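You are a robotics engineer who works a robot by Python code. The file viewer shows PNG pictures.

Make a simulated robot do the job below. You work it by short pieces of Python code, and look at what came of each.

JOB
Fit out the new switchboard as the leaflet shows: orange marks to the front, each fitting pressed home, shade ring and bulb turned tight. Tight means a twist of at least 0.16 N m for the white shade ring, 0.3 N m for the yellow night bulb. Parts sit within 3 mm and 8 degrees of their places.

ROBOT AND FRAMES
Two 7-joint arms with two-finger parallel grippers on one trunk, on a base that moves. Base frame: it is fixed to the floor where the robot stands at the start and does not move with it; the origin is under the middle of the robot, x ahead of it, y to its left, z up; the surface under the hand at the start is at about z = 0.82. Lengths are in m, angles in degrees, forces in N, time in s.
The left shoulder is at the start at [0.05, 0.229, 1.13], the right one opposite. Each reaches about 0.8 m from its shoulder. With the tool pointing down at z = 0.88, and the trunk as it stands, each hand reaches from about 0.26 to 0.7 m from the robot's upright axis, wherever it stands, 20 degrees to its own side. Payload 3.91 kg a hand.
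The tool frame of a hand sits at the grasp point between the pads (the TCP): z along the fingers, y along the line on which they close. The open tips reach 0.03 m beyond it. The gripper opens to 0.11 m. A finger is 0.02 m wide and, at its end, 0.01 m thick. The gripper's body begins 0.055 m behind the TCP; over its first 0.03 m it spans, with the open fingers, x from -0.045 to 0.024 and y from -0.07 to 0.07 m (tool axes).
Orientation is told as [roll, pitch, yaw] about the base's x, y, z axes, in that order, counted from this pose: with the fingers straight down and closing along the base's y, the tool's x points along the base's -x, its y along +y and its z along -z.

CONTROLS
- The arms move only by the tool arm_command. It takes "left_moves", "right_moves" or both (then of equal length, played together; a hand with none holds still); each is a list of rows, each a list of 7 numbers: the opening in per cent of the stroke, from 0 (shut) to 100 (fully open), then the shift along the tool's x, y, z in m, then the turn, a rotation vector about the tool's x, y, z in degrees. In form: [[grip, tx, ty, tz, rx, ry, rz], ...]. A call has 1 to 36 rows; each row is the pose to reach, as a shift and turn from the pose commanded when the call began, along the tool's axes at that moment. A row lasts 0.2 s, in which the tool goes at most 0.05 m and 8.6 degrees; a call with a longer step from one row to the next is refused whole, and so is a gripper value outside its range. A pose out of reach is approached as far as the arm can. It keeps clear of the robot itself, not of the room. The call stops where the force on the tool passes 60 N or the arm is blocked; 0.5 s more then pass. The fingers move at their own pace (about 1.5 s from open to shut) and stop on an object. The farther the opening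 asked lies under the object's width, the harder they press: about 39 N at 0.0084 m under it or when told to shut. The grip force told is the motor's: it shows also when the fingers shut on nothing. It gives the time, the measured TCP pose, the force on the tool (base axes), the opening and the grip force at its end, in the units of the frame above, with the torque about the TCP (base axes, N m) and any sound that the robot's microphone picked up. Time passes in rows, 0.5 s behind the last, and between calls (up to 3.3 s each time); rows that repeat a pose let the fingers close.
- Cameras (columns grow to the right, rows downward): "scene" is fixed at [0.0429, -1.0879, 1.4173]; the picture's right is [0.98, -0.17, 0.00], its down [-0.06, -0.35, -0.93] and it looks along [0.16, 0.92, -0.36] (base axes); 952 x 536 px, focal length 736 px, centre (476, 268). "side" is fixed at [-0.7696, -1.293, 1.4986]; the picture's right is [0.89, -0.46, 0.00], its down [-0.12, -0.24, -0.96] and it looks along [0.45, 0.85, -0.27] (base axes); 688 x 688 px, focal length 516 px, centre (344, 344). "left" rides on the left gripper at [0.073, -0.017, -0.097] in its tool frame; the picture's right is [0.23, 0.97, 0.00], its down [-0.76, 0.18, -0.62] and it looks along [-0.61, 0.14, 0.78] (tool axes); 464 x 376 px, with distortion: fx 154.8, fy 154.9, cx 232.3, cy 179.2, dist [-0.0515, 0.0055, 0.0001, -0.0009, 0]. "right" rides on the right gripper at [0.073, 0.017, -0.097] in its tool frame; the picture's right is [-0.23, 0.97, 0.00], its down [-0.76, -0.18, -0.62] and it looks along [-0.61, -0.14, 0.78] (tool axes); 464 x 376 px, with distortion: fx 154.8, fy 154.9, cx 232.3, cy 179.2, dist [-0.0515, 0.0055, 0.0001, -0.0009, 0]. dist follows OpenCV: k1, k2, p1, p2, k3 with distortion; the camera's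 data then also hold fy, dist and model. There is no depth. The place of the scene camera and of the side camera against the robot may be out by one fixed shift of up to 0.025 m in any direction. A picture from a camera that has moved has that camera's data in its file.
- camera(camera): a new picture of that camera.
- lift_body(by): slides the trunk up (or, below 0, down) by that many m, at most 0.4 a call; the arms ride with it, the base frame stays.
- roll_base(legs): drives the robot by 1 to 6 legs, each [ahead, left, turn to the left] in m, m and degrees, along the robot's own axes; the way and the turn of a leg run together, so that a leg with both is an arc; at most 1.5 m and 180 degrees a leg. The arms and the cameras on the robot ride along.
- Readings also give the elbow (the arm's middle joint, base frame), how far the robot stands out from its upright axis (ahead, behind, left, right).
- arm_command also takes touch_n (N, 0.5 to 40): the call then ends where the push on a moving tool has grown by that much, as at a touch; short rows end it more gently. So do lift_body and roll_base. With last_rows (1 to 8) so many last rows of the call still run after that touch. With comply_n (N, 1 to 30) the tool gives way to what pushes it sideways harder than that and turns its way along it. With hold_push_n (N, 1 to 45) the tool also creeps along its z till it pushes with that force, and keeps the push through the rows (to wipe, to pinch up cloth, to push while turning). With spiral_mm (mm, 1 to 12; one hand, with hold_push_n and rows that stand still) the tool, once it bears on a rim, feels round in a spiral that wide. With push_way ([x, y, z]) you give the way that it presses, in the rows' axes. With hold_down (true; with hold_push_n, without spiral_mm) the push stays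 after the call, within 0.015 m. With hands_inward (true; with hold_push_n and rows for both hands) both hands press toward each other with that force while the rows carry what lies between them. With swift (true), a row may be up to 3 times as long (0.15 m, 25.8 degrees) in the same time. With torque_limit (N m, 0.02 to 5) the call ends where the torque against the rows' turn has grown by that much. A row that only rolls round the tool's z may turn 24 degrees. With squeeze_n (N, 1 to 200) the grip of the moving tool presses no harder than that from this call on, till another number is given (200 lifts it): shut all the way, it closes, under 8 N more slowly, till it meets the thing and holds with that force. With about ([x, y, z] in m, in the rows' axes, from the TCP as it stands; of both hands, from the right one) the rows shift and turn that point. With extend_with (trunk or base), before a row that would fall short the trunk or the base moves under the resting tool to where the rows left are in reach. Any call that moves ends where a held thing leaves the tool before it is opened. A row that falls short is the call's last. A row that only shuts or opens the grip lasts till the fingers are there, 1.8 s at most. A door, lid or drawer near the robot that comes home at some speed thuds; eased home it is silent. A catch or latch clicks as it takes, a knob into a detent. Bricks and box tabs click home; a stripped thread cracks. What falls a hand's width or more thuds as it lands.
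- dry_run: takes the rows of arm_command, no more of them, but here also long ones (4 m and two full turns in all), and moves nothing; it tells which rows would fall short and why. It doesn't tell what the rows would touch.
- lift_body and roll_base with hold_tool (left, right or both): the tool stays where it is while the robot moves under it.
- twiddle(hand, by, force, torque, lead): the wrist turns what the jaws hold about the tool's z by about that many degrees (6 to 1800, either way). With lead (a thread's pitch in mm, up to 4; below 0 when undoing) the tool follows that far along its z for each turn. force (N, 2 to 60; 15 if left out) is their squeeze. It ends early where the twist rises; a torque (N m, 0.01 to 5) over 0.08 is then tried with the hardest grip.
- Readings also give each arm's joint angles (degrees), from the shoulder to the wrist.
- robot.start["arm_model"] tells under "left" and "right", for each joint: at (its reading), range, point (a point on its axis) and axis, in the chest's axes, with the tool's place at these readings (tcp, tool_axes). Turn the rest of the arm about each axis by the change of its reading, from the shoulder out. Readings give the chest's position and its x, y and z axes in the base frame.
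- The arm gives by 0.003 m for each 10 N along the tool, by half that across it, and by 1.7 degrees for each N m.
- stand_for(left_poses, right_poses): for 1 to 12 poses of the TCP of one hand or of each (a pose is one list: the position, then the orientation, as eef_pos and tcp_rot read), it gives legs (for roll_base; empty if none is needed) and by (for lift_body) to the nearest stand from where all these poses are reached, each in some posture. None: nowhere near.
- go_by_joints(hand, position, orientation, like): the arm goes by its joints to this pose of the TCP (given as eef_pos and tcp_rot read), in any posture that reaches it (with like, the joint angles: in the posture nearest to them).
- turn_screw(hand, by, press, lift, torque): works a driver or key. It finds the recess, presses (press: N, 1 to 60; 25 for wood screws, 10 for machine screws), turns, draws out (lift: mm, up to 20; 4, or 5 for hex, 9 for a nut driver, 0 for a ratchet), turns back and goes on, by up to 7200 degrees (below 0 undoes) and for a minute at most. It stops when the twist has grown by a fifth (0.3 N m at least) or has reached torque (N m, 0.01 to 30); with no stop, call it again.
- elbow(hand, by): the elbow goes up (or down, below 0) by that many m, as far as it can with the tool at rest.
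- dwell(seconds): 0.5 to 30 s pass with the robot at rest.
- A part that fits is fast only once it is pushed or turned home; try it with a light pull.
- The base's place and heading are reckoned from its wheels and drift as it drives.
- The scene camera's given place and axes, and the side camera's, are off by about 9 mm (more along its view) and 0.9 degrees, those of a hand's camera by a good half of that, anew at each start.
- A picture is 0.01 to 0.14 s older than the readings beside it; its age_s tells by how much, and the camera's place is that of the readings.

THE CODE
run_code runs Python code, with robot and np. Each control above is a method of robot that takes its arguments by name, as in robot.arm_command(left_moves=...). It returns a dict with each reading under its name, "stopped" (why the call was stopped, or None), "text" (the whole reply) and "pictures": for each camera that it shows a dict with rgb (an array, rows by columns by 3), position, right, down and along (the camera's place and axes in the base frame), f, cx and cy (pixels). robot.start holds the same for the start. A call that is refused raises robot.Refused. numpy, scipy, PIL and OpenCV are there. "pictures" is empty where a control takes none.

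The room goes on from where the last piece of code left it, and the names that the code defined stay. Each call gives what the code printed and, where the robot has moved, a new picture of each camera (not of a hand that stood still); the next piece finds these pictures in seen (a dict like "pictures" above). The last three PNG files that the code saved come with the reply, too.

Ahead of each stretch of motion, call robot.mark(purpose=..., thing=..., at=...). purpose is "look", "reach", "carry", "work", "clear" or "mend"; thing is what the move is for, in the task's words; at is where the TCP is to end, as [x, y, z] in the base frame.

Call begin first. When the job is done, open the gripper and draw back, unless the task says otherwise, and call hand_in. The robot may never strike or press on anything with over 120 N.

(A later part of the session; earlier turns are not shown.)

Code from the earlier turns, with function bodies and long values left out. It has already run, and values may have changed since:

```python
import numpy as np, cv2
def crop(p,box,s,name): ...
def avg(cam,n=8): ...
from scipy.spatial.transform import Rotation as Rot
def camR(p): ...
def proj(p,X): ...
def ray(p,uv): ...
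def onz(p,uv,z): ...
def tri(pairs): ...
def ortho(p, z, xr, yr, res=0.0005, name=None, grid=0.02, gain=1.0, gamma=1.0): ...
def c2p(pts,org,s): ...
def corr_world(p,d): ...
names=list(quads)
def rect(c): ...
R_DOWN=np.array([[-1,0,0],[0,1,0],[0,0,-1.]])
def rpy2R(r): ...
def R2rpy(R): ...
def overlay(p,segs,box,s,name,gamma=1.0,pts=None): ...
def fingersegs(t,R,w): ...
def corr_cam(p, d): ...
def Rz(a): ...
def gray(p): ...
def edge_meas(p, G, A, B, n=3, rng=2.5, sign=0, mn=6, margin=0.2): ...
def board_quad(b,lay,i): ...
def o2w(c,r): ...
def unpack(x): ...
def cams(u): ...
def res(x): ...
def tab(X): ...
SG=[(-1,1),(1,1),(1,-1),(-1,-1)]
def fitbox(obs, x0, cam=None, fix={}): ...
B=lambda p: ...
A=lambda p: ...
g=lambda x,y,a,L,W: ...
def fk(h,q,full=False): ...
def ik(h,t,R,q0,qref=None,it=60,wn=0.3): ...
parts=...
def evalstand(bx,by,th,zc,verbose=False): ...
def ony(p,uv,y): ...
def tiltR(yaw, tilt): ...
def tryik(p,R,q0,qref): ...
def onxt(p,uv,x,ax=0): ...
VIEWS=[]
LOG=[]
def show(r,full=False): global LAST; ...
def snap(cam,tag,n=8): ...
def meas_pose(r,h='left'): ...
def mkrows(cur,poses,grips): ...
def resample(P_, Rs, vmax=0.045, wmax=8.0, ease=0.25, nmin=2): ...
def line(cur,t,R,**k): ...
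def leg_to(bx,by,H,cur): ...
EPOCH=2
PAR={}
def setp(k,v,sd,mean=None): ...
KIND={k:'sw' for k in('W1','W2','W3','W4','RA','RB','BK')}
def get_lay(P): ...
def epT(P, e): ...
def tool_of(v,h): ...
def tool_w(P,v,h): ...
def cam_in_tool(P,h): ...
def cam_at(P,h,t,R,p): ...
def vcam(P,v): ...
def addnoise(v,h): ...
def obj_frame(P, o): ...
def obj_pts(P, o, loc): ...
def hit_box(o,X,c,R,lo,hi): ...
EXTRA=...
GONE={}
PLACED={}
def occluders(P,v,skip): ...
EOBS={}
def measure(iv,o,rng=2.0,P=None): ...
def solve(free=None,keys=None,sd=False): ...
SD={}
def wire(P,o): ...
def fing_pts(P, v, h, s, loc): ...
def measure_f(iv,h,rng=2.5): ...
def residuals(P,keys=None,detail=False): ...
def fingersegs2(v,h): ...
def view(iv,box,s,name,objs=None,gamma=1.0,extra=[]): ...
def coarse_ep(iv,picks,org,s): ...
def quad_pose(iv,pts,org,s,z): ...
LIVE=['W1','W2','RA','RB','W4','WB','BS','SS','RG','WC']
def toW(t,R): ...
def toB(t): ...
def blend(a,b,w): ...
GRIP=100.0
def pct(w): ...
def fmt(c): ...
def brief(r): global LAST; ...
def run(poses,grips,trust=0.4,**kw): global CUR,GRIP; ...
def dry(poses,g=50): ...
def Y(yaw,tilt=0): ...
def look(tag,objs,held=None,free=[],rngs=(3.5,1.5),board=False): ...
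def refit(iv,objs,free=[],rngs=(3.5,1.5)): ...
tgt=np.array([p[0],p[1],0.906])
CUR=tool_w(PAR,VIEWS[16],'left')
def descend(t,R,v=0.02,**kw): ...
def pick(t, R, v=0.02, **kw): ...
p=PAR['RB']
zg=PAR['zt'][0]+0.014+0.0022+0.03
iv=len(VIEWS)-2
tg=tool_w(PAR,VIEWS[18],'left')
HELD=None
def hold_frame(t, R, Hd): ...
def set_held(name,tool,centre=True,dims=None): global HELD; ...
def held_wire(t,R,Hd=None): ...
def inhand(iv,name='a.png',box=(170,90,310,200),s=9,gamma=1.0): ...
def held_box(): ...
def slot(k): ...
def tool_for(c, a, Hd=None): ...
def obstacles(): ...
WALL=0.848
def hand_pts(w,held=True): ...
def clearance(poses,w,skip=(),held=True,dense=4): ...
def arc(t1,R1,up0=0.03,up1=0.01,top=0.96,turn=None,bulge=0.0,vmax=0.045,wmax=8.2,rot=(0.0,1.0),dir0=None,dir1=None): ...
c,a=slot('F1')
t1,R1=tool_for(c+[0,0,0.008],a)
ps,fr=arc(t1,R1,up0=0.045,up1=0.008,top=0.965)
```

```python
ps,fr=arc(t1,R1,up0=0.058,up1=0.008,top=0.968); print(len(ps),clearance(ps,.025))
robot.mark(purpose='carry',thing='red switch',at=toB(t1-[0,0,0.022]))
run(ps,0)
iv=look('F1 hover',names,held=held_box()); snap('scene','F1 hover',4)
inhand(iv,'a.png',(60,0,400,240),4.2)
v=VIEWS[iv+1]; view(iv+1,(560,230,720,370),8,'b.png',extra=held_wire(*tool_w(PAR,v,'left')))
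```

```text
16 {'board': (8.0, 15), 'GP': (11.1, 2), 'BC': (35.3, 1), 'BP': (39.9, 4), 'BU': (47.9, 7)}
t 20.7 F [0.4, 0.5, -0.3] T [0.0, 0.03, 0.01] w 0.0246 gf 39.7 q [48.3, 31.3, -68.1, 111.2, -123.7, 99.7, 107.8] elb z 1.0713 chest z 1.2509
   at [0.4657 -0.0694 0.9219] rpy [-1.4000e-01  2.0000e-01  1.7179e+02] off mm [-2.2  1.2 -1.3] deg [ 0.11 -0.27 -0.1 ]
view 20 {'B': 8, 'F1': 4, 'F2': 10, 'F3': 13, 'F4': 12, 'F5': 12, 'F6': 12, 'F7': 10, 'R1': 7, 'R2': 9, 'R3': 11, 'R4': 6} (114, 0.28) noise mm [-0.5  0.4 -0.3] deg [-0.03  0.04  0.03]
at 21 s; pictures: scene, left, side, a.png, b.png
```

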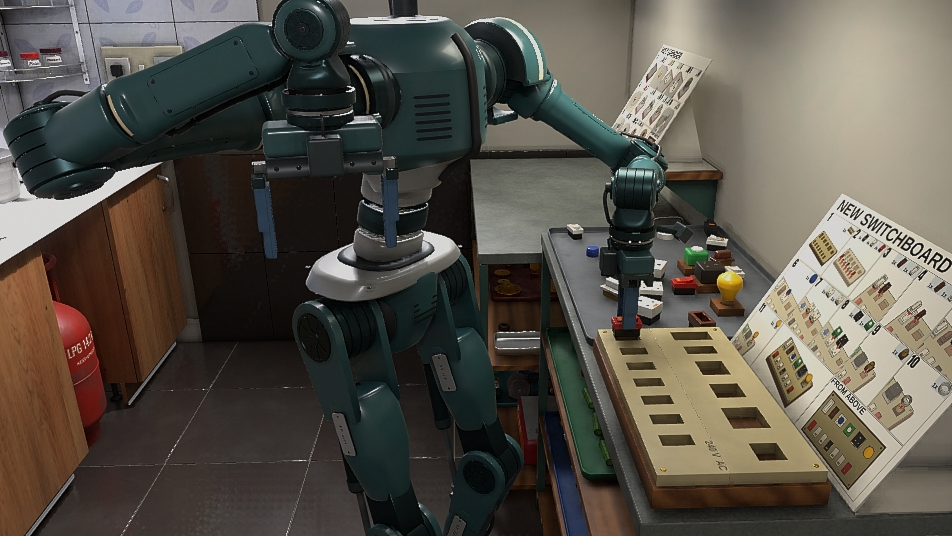

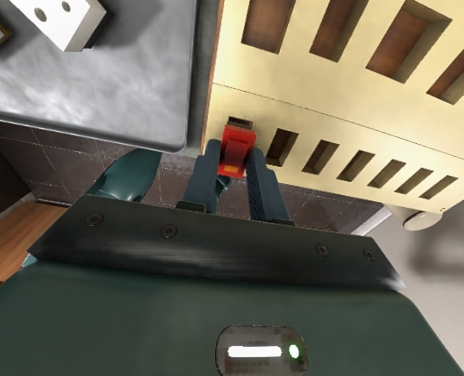

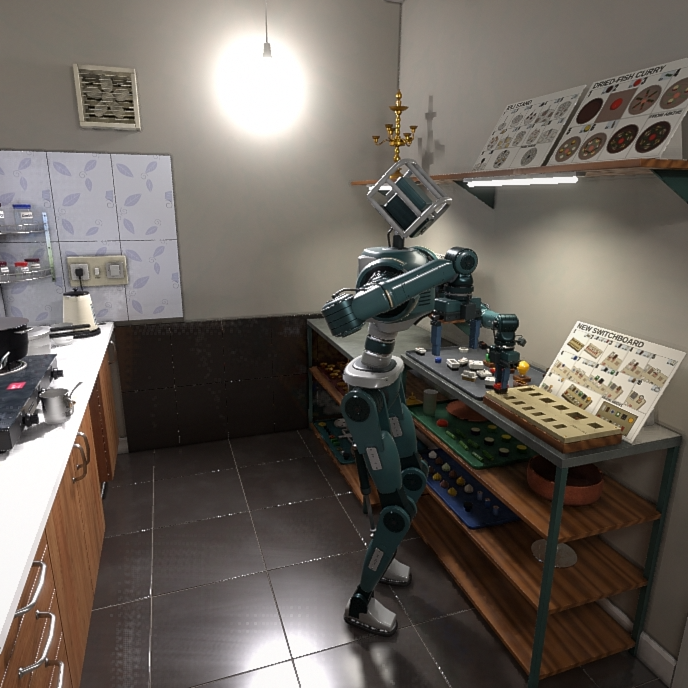

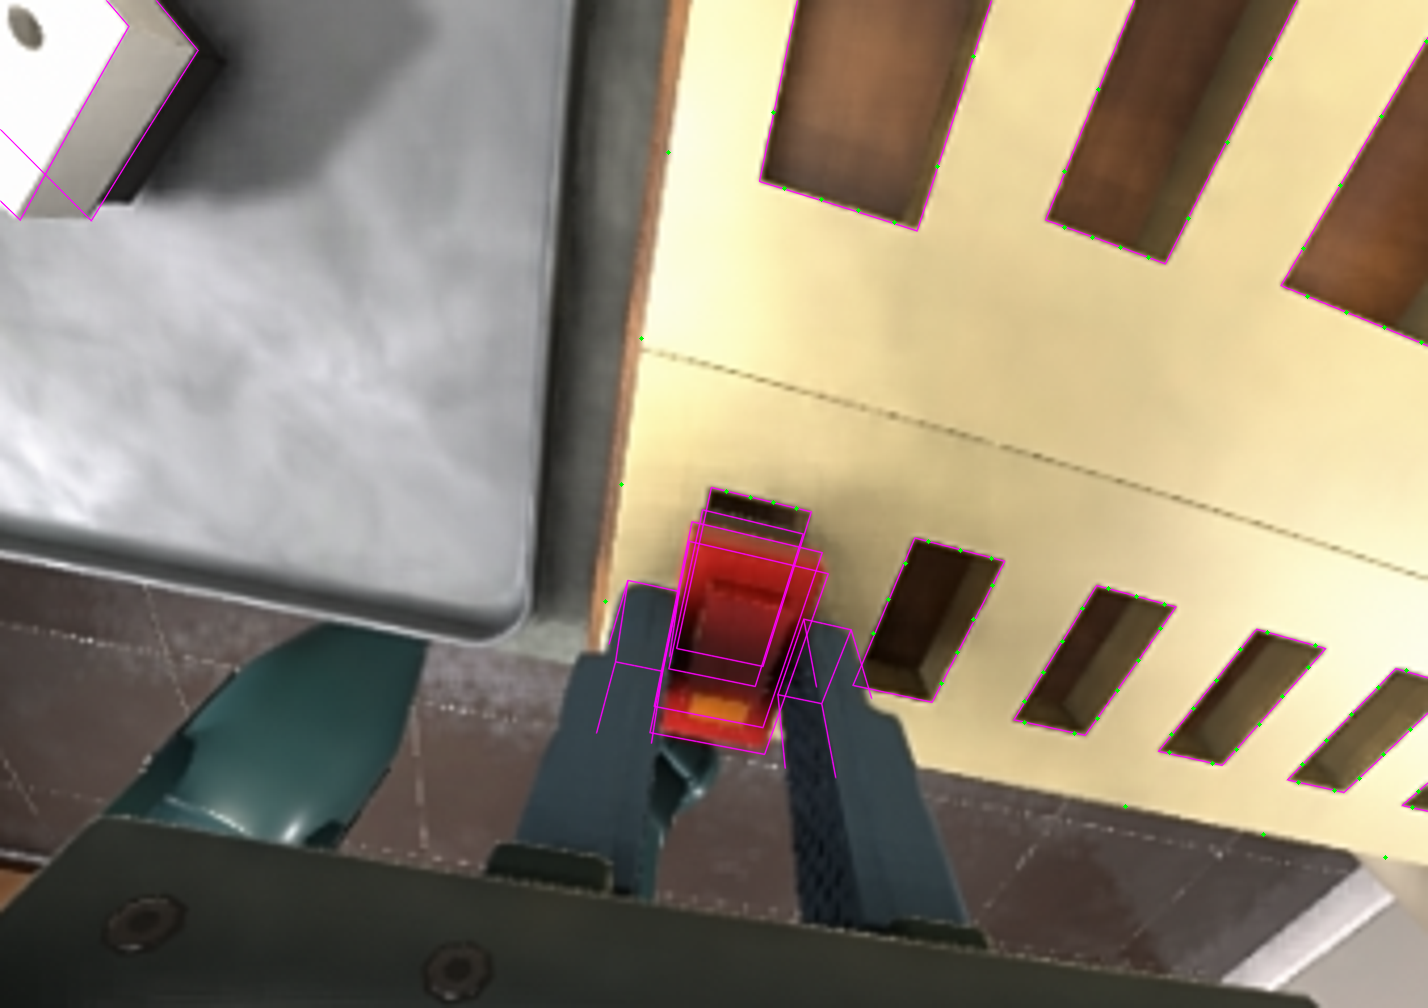

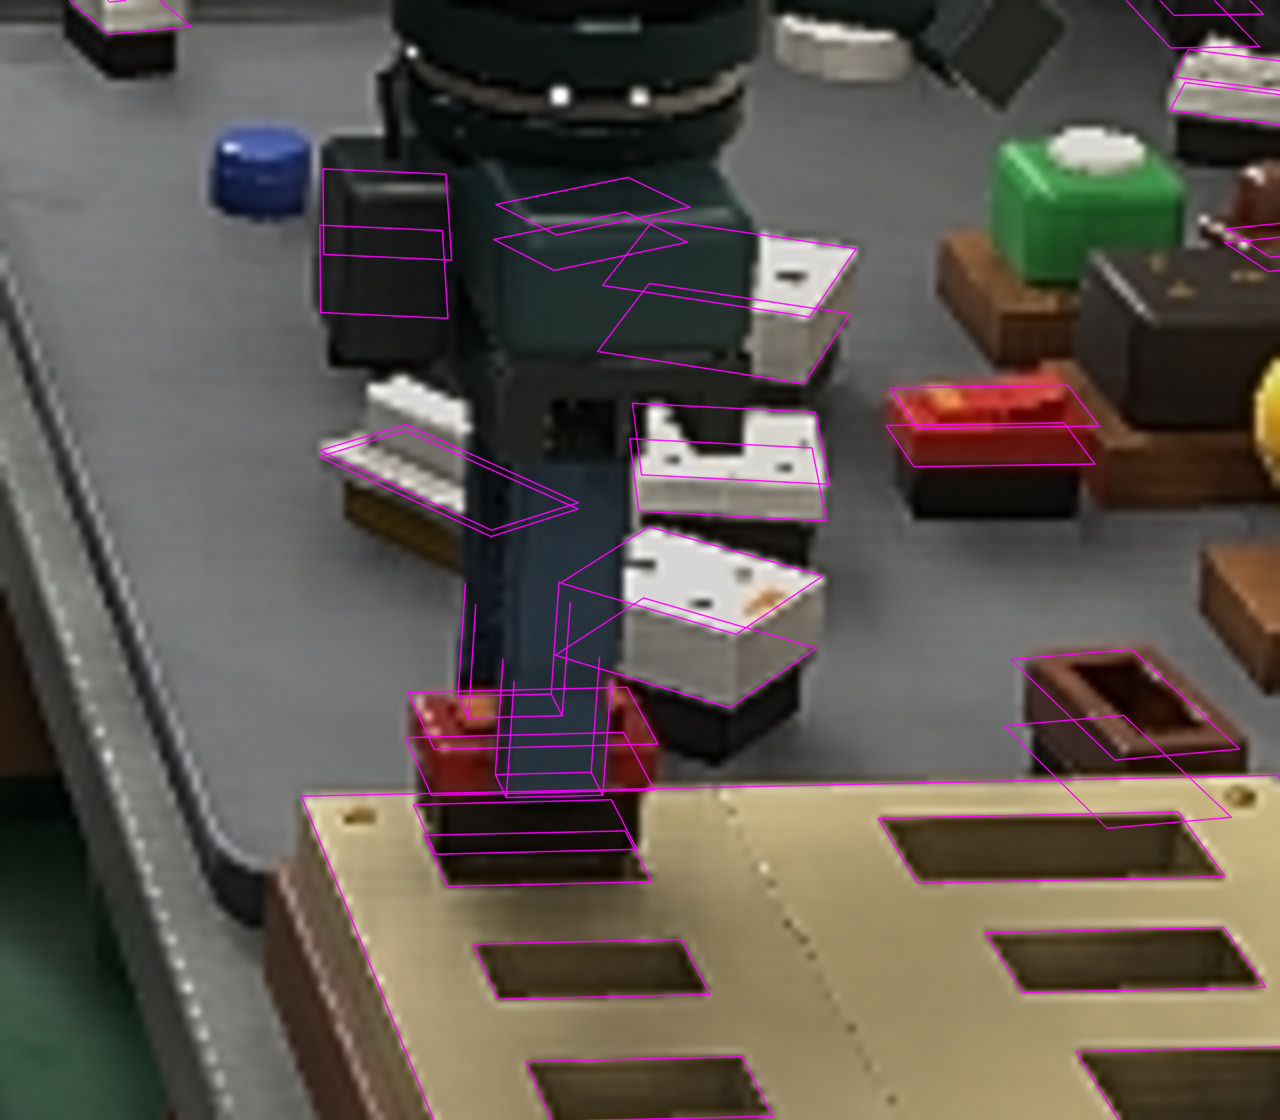

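```python
measure(20,'SS',1.5); measure_f(21,'left',1.5); measure_f(20,'left',1.5)
for i in(0,2,4,10,13,16,18):
    for o in('W1','W2','W4','RA','RB'):
        if GONE.get(o,1e9)>VIEWS[i]['read']['t']: measure(i,o,rng=1.5)
print(solve())
for k in('left','board','zt','ep2','dsw','hF','nl20.70'): print(k,np.round(PAR[k],4),np.round(SD[k],4))
set_held('RB',tool_w(PAR,VIEWS[18],'left'))
CUR=tool_w(PAR,VIEWS[20],'left'); c,a=slot('F1'); t1,R1=tool_for(c+[0,0,0.002],a); print(fmt(CUR),fmt((t1,R1)))
def depth(k):
    c,a=slot(k); p,Rp=hold_frame(*CUR,HELD); d=Rz(a).T@(p-c); print('   part vs',k,'mm',np.round(d*1000,1),'deg',np.round(np.degrees(Rot.from_matrix(Rz(a).T@Rp).as_rotvec()),2)); return d
def push(n,spiral=3,rows=3,**kw):
    if spiral: kw['spiral_mm']=spiral
    return run([CUR]*rows,GRIP,hold_push_n=n,**kw)
run([blend(CUR,(t1,R1),.7),(t1,R1)],0,trust=0.1)
robot.mark(purpose='work',thing='red switch',at=toB(t1-[0,0,0.016]))
r=push(20); depth('F1'); print(r['text'])
iv=look('F1 pushed',names[2:]+['B'],held=held_box()); snap('scene','F1 pushed',4)
inhand(iv,'a.png'); view(iv+1,(590,280,680,360),12,'b.png',extra=held_wire(*tool_w(PAR,VIEWS[iv+1],'left')))
```

```text
(1176, 0.28)
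left [-0.0008  0.0006  0.0113  0.0102  0.0029  0.0067] [0.0002 0.0004 0.0005 0.0011 0.0009 0.0009]
board [ 0.5037 -0.2375  0.8668 -8.1124] [0.004  0.0007 0.0005 0.0663]
zt [0.8251] [0.0008]
ep2 [-0.0007 -0.0056 -0.5675] [0.0005 0.0005 0.0648]
dsw [0.0439 0.0257 0.014  0.0236] [0.0002 0.0002 0.0006 0.0006]
hF [0.0409 0.0227] [0.0002 0.0002]
nl20.70 [-0.0001  0.0001 -0.0004 -0.0004  0.0003  0.0001] [0.0004 0.0004 0.0003 0.0008 0.001  0.0009]
held RB [ 0.2  0.  48.4]
[0.4654 -0.0692 0.9215] rpy [-1.1000e-01  1.8000e-01  1.7178e+02] [0.4680 -0.0707 0.9172] rpy [ 0.0000e+00 -6.0000e-02  1.7189e+02]
t 21.3 F [-0.3, 0.4, 0.1] T [-0.01, 0.0, 0.03] w 0.0246 gf 39.2 q [48.3, 31.4, -68.0, 110.0, -123.4, 98.9, 106.8] elb z 1.0713 chest z 1.2509
   at [0.4686 -0.0712 0.9183] rpy [-1.7000e-01 -2.7000e-01  1.7179e+02] off mm [ 0.6 -0.6  1.1] deg [ 0.2   0.19 -0.1 ]
t 24.8 F [-2.1, 0.5, -0.5] T [-0.05, 0.0, 0.08] w 0.0246 gf 39.4 q [46.9, 31.4, -69.0, 108.8, -125.2, 96.7, 105.9] elb z 1.0662 chest z 1.2489 left_mean force: [-1.89, 1.28, 5.05] the left tool went since the first touch: [-0.0003, 0.0006, -0.0008] heard: snap stopped in row 3 (left hand): it sank and bears again, or is held from two sides; the commanded pose is now the measured one
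   at [0.4687 -0.0705 0.9017] rpy [ 8.0000e-02 -1.8000e-01  1.7172e+02] off mm [  0.6   0.3 -15.6] deg [-0.08  0.11 -0.15]
   part vs F1 mm [  0.5   0.2 -13.5] deg [-0.08  0.12 -0.16]
t: 24.8
left_eef_pos: [0.4697, -0.0648, 0.9017]
left_tcp_rot: [0.1, -0.2, 172.3]
left_force: [-2.1, 0.5, -0.5]
left_mean force: [-1.89, 1.28, 5.05]
left_ft_torque: [-0.05, 0.0, 0.08]
left_gripper_width: 0.0246
left_grip_force: 39.4
left_joint angles: [46.9, 31.4, -69.0, 108.8, -125.2, 96.7, 105.9]
left_elbow: [0.5776, 0.2139, 1.0662]
right_eef_pos: [0.033, -0.3403, 1.1733]
right_tcp_rot: [0.1, 0.2, -85.2]
right_force: [-0.6, -0.8, 0.4]
right_mean force: [-0.11, -0.13, -0.13]
right_ft_torque: [-0.02, 0.01, -0.07]
right_gripper_width: 0.1102
right_grip_force: 0.1
right_joint angles: [113.3, 97.3, -86.3, 128.5, -74.6, 112.5, -106.0]
right_elbow: [-0.2317, -0.2649, 1.2448]
left joints allow a turn about the tool's z of: [290.0, -80.0]
the left tool went since the first touch: [-0.0003, 0.0006, -0.0008]
trunk travel left (down, up): [-0.47, 0.033]
robot x, y, heading: [0.1296, 0.1346, -45.1]
stands out: [0.452, 0.295, 0.441, 0.6]
chest position: [0.1291, 0.134, 1.2489]
chest axes: [[0.7021, -0.7121, 0.0005], [0.7121, 0.7021, 0.0002], [-0.0005, 0.0002, 1.0]]
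heard: snap
stops so far: 1
stopped in row 3 (left hand): it sank and bears again, or is held from two sides; the commanded pose is now the measured one
view 22 {'F2': 9, 'F3': 14, 'F4': 13, 'F5': 12, 'F6': 12, 'F7': 8, 'R1': 7, 'R2': 9, 'R3': 9, 'R4': 3, 'B': 7} (103, 0.17) noise mm [-1.  -0.2  0.2] deg [-0.03  0.03 -0.05]
at 25 s; pictures: scene, left, side, a.png, b.png
```

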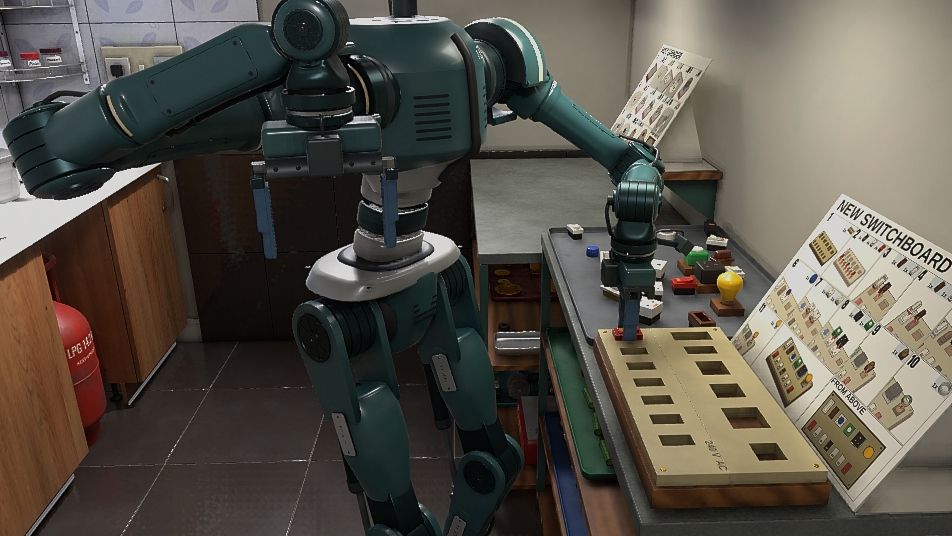

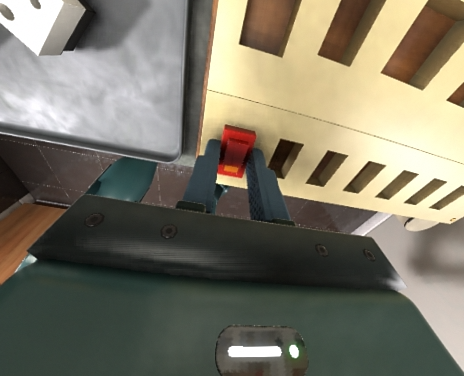

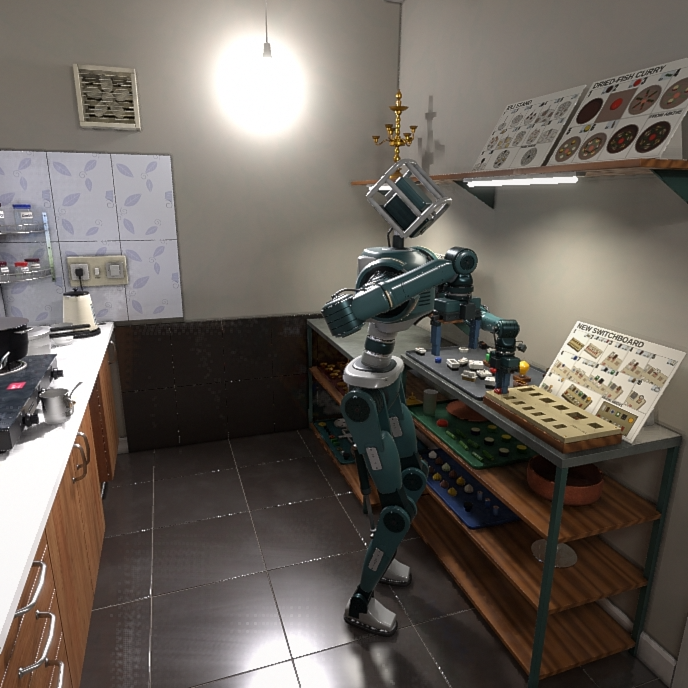

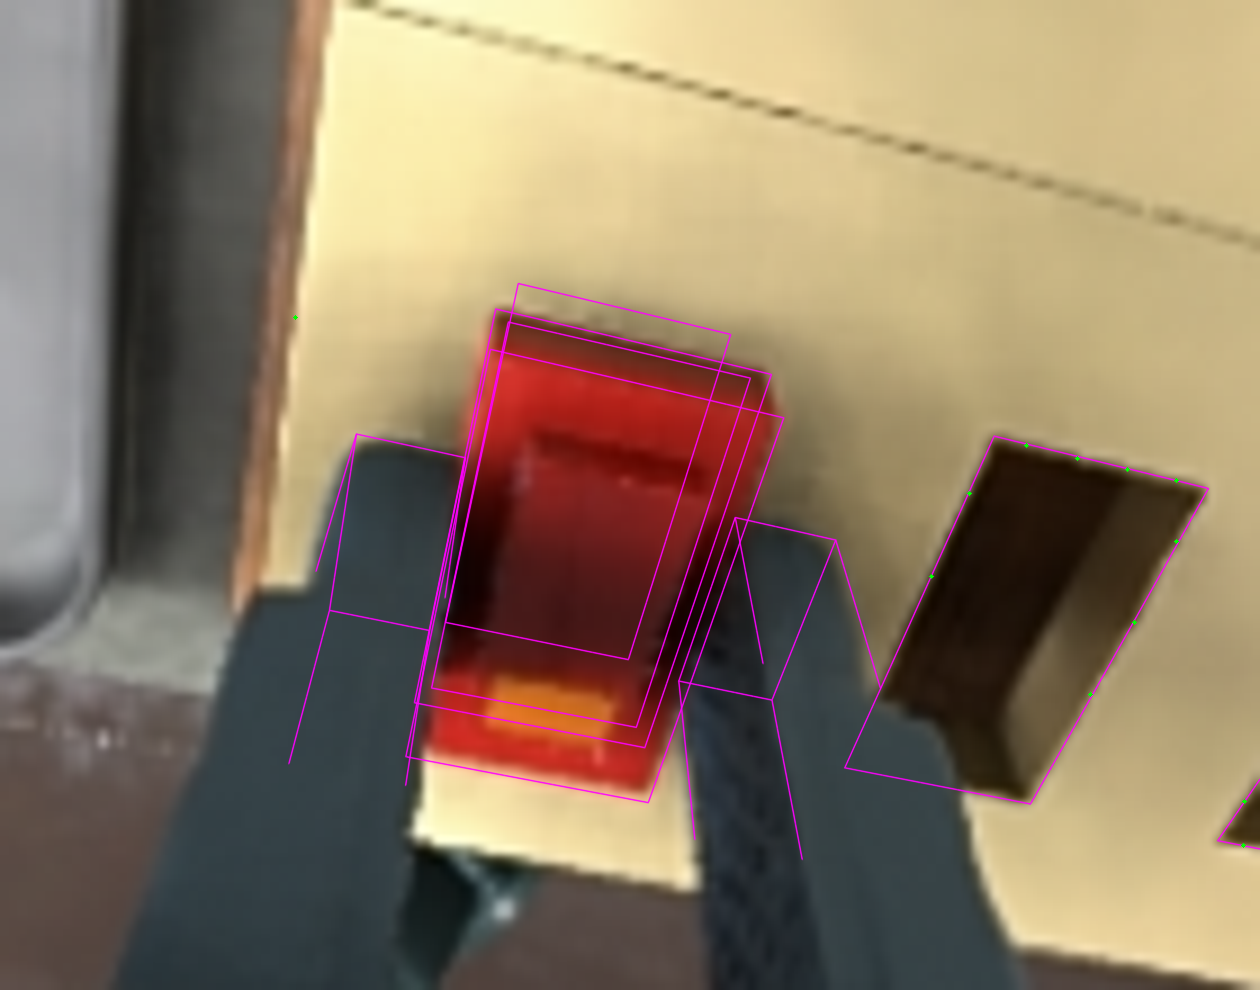

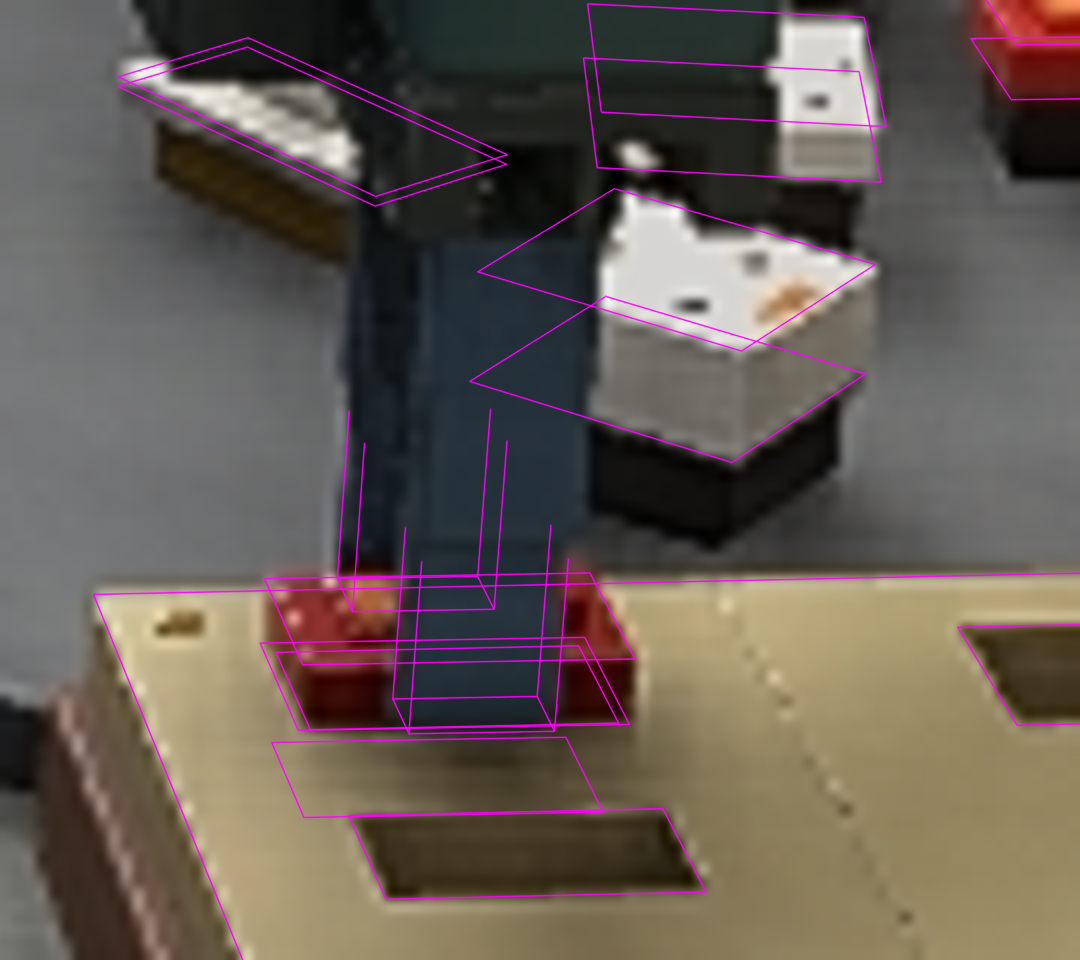

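```python
def pull(d=0.0014):
    z0=CUR[0][2]; p=(CUR[0]+[0,0,d],CUR[1]); r=run([p]*3,GRIP,trust=0.0); f=r['left_mean force'][2]; print('   pull',f); return f
CUR=tool_w(PAR,VIEWS[22],'left')
f=pull()
view(5,(340,130,464,230),11,'a.png',gamma=0.6); view(0,(620,150,760,260),9,'b.png',gamma=0.7); view(4,(200,170,320,240),11,'c.png',gamma=0.6)
```

```text
t 25.4 F [-2.4, 3.6, 0.9] T [-0.07, -0.04, 0.07] w 0.0246 gf 39.0 q [46.9, 31.3, -69.0, 108.7, -125.2, 96.7, 105.9] elb z 1.0662 chest z 1.2492 left_mean force: [-3.19, 2.71, 0.84]
   at [0.4687 -0.0706 0.9017] rpy [ 5.0000e-02 -1.8000e-01  1.7173e+02] off mm [ 1.   0.  -1.6] deg [ 0.05 -0.03  0.06]
   pull 0.84
at 25 s; pictures: scene, side, a.png, b.png, c.png
```

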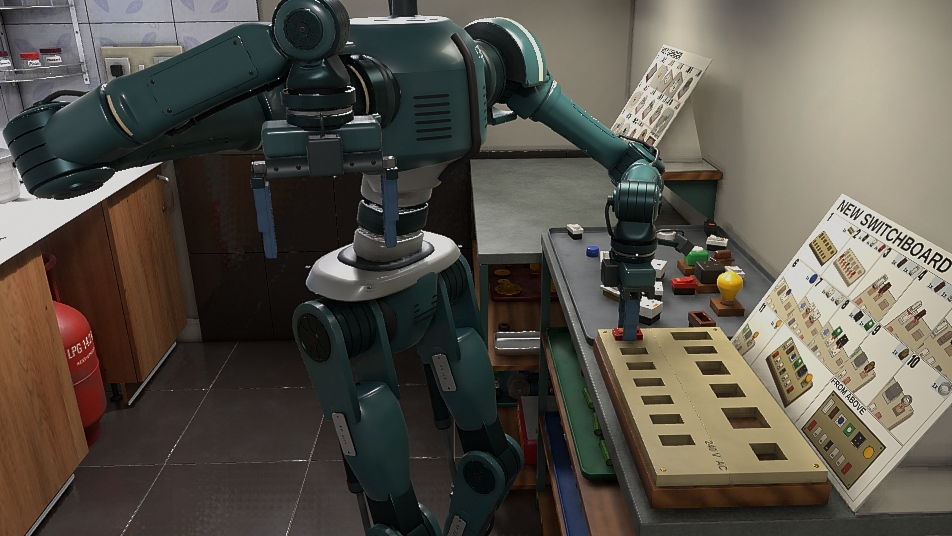

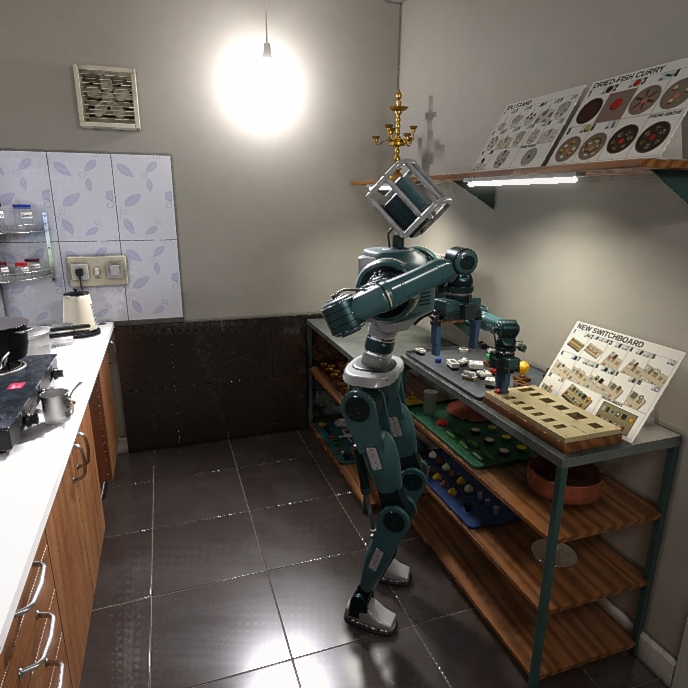

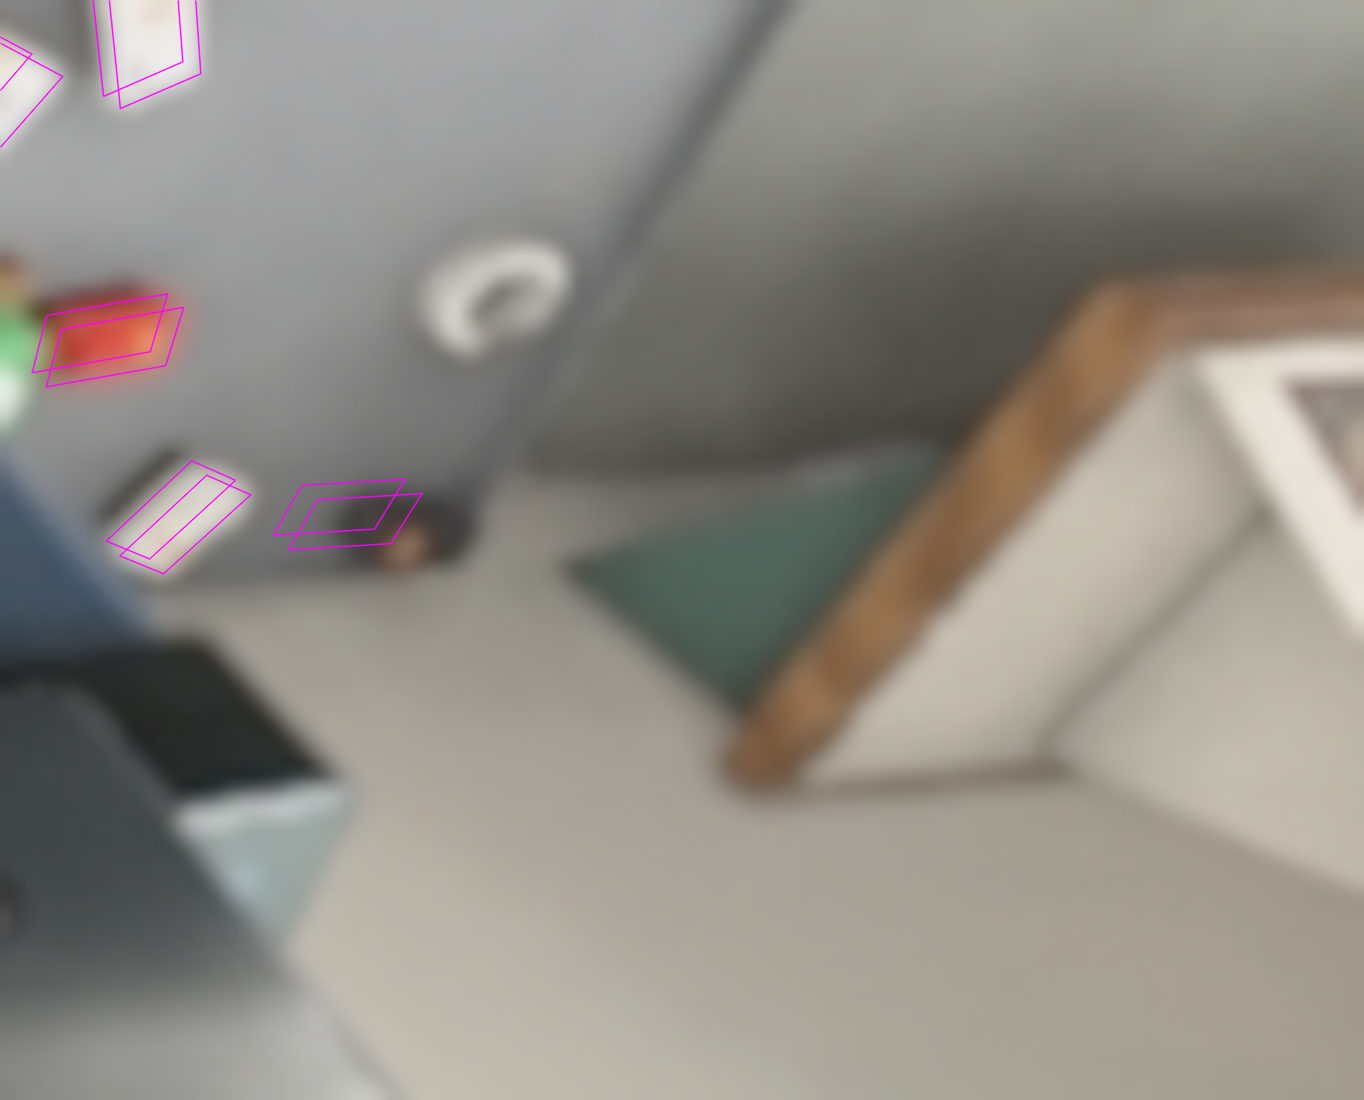

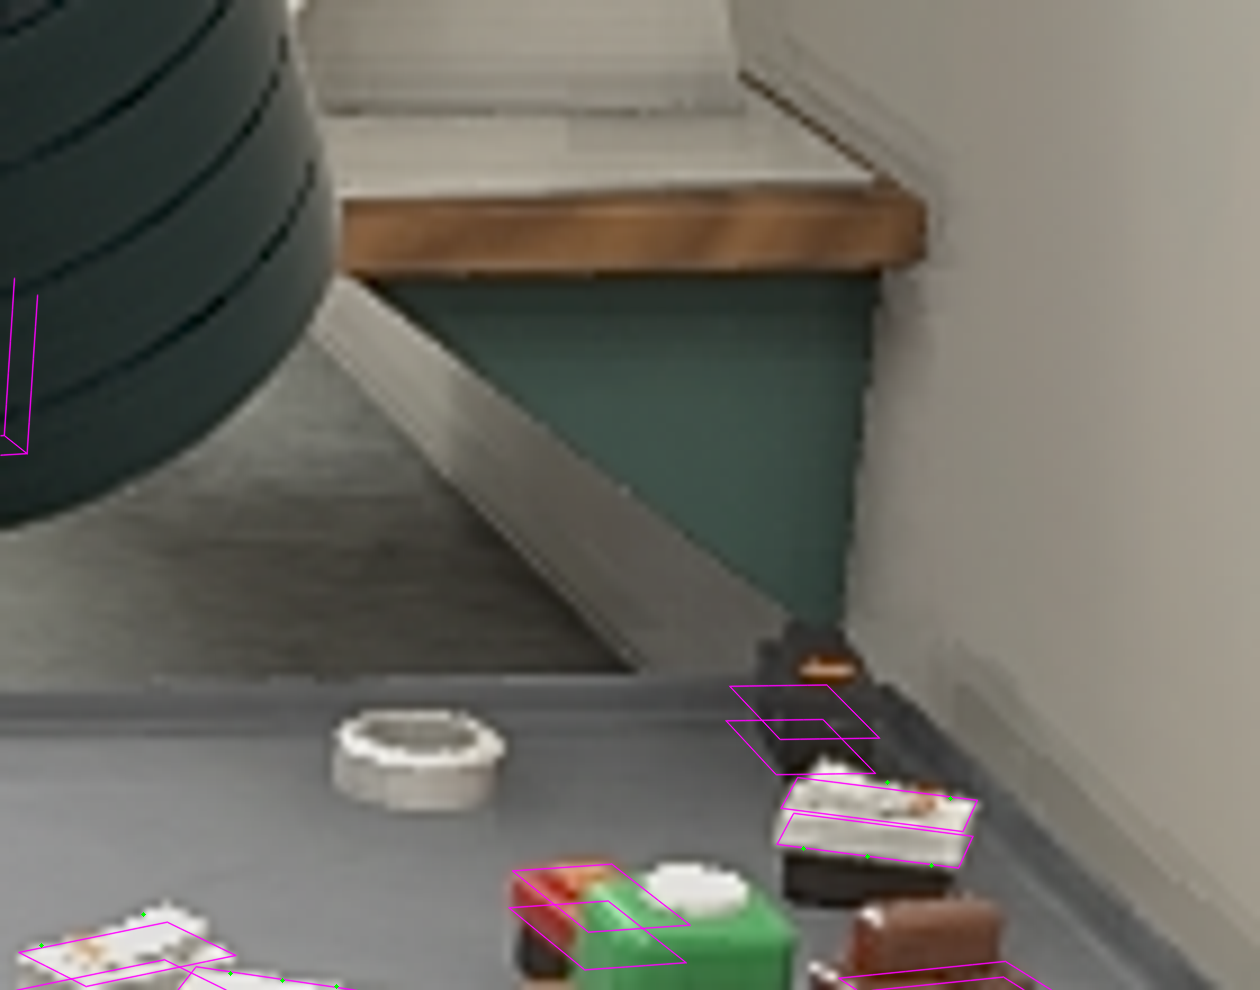

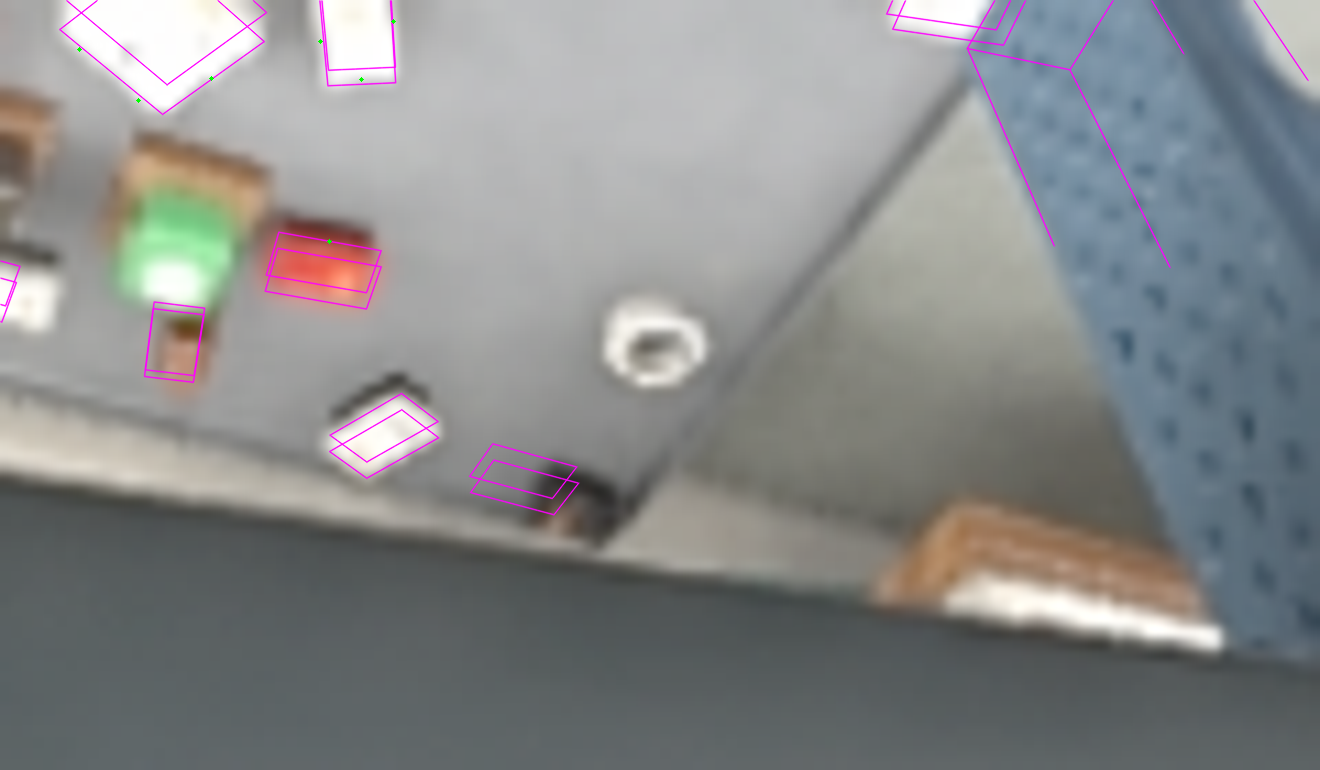

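```python
def pull(d=0.004,n=5,tn=3.5):
    ps=[(CUR[0]+[0,0,d*(i+1)/n],CUR[1]) for i in range(n)]
    return run(ps+[ps[-1]],GRIP,touch_n=tn)
r=pull(); depth('F1')
TA=PAR['board'][3]
cs,cr,cl=vcam(PAR,VIEWS[0]),vcam(PAR,VIEWS[5]),vcam(PAR,VIEWS[4])
X,e=tri([(cs,c2p((927,203),(620,150),9)),(cr,c2p((760,795),(340,130),11))]); print('shelf back corner',tab(X),e)
X,e=tri([(cs,c2p((880,270),(620,150),9)),(cr,c2p((748,715),(340,130),11))]); print('bracket top',tab(X),e)
X,e=tri([(cs,c2p((827,667),(620,150),9)),(cr,c2p((404,549),(340,130),11)),(cl,c2p((565,522),(200,170),11))]); print('BK mark',X,tab(X),e)
print('bracket foot',onxt(cr,c2p((565,568),(340,130),11),0.70,1))
for z in(.825,.835): print(z,tab(onz(vcam(PAR,VIEWS[18]),np.array([(41,10),(66,120),(80,175)]),z)))
```

```text
t 26.5 F [-2.4, 1.9, 0.7] T [0.07, 0.09, 0.04] w 0.0246 gf 38.7 q [46.9, 31.3, -69.0, 108.7, -125.2, 96.8, 105.9] elb z 1.0662 chest z 1.2492 stopped in row 3 (left hand): the force on the tool changed by as much as was asked; the commanded pose now lies on the row's line, as far along as the tool got
   at [0.4687 -0.0706 0.9017] rpy [ 4.0000e-02 -1.7000e-01  1.7173e+02] off mm [ 1.   0.  -5.6] deg [ 0.07 -0.04  0.06]
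   part vs F1 mm [  0.5   0.1 -13.5] deg [-0.04  0.12 -0.15]
shelf back corner [0.8581933  0.6980308  0.95351869] [array([ 0.1, -0. ]), array([-0., -0.])]
bracket top [0.8475763  0.70872806 0.92871455] [array([-1.6,  1.3]), array([0.1, 1.1])]
BK mark [0.88879126 0.48551513 0.85074336] [0.81138396 0.6060783  0.85074336] [array([-0.1,  0.3]), array([ 0.2, -0. ]), array([-0.1,  0.1])]
bracket foot [0.8398464 0.7       0.8391067]
0.825 [[0.85341124 0.39658292 0.825     ]
 [0.85603966 0.47323683 0.825     ]
 [0.85816625 0.54270176 0.825     ]]
0.835 [[0.84425301 0.39526845 0.835     ]
 [0.84668987 0.46633582 0.835     ]
 [0.84866147 0.53073814 0.835     ]]
at 26 s; pictures: scene, side
```

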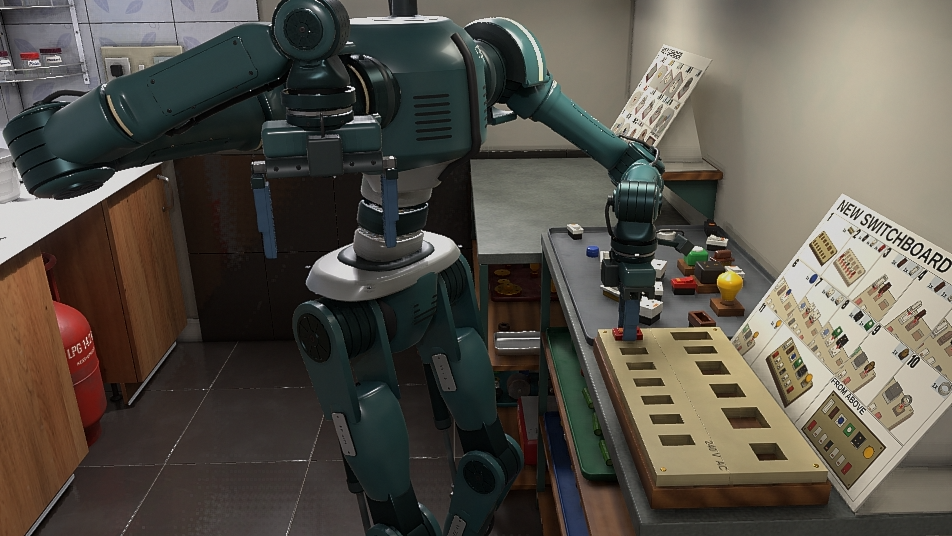

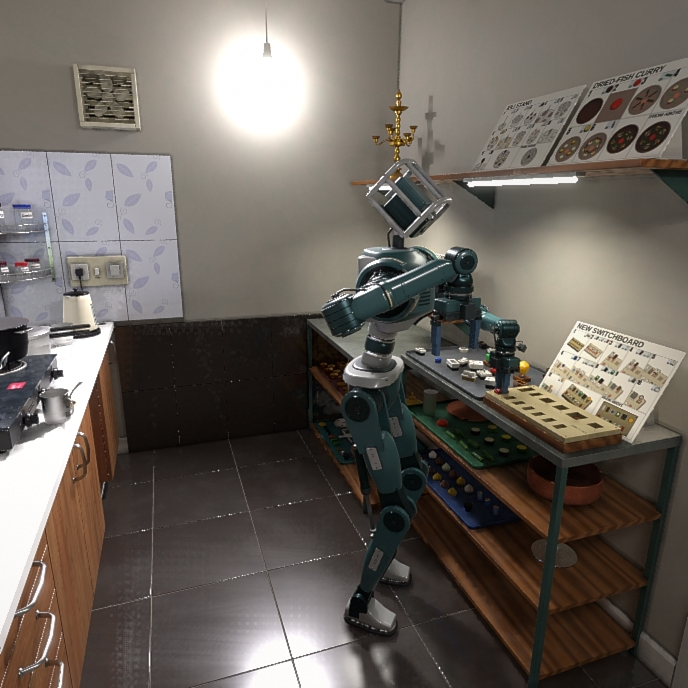

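```python
WALL=0.851
setp('BK',[*(Rz(TA)@[0.811,0.617,0])[:2],82],[.01,.01,20])
def release_to(slotname,dims,t1,R1,wopen,wnext,thing,go=True,**kw):
    # open, lift straight out, and flow on to the next hover
    global HELD,PLAN
    if slotname: PLACED[slotname]=(LAST['t'],*dims)
    HELD=None
    ps,fr=arc(t1,R1,**kw); k=np.clip((np.arange(len(ps))-2)/max(len(ps)-5,1),0,1); ws=wopen+(wnext-wopen)*k
    PLAN=([CUR]+ps,[pct(wopen)]+[pct(w) for w in ws],thing,t1)
    print(len(ps),clearance(ps,ws),dry(ps))
    if go: return go_plan()
def go_plan():
    global CUR
    ps,gs,thing,t1=PLAN
    robot.mark(purpose='reach',thing=thing,at=toB(np.asarray(t1)-[0,0,0.032]))
    return run(ps,gs)
SWD=(.044,.026,.015)
p=PAR['W1']
release_to('F1',SWD,[p[0],p[1],0.903],Y(p[2]+180),.036,.042,'white switch',up0=0.018,up1=0.005,top=0.94,bulge=0.07)
iv=look('W1 hover',['W1'],free=['W1']); snap('scene','W1 hover',4)
view(iv,(120,60,360,230),6,'a.png'); view(iv+1,(540,180,700,360),6.5,'b.png')
```

```text
18 {'F1': (4.8, 0), 'board': (7.8, 0), 'W1': (21.0, 17), 'RG': (45.1, 6), 'SS': (49.0, 4)} every row is in reach
t 31.1 F [-0.3, -0.2, -0.5] T [0.02, -0.01, -0.01] w 0.0407 gf 0.0 q [46.2, 126.0, -115.9, 106.2, -68.5, 26.2, -80.0] elb z 1.3553 chest z 1.2494
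   at [0.5675 0.5342 0.9027] rpy [ 0.29 -0.13 94.07] off mm [ 0.4 -2.1 -0.3] deg [0.11 0.29 0.06]
view 24 {'W1': 15} (22, 0.41) noise mm [ 0.1 -0.4 -0.6] deg [-0.01  0.    0.  ] ('W1', [0.5668, 0.5376, -86.7353])
at 31 s; pictures: scene, left, side, a.png, b.png
```

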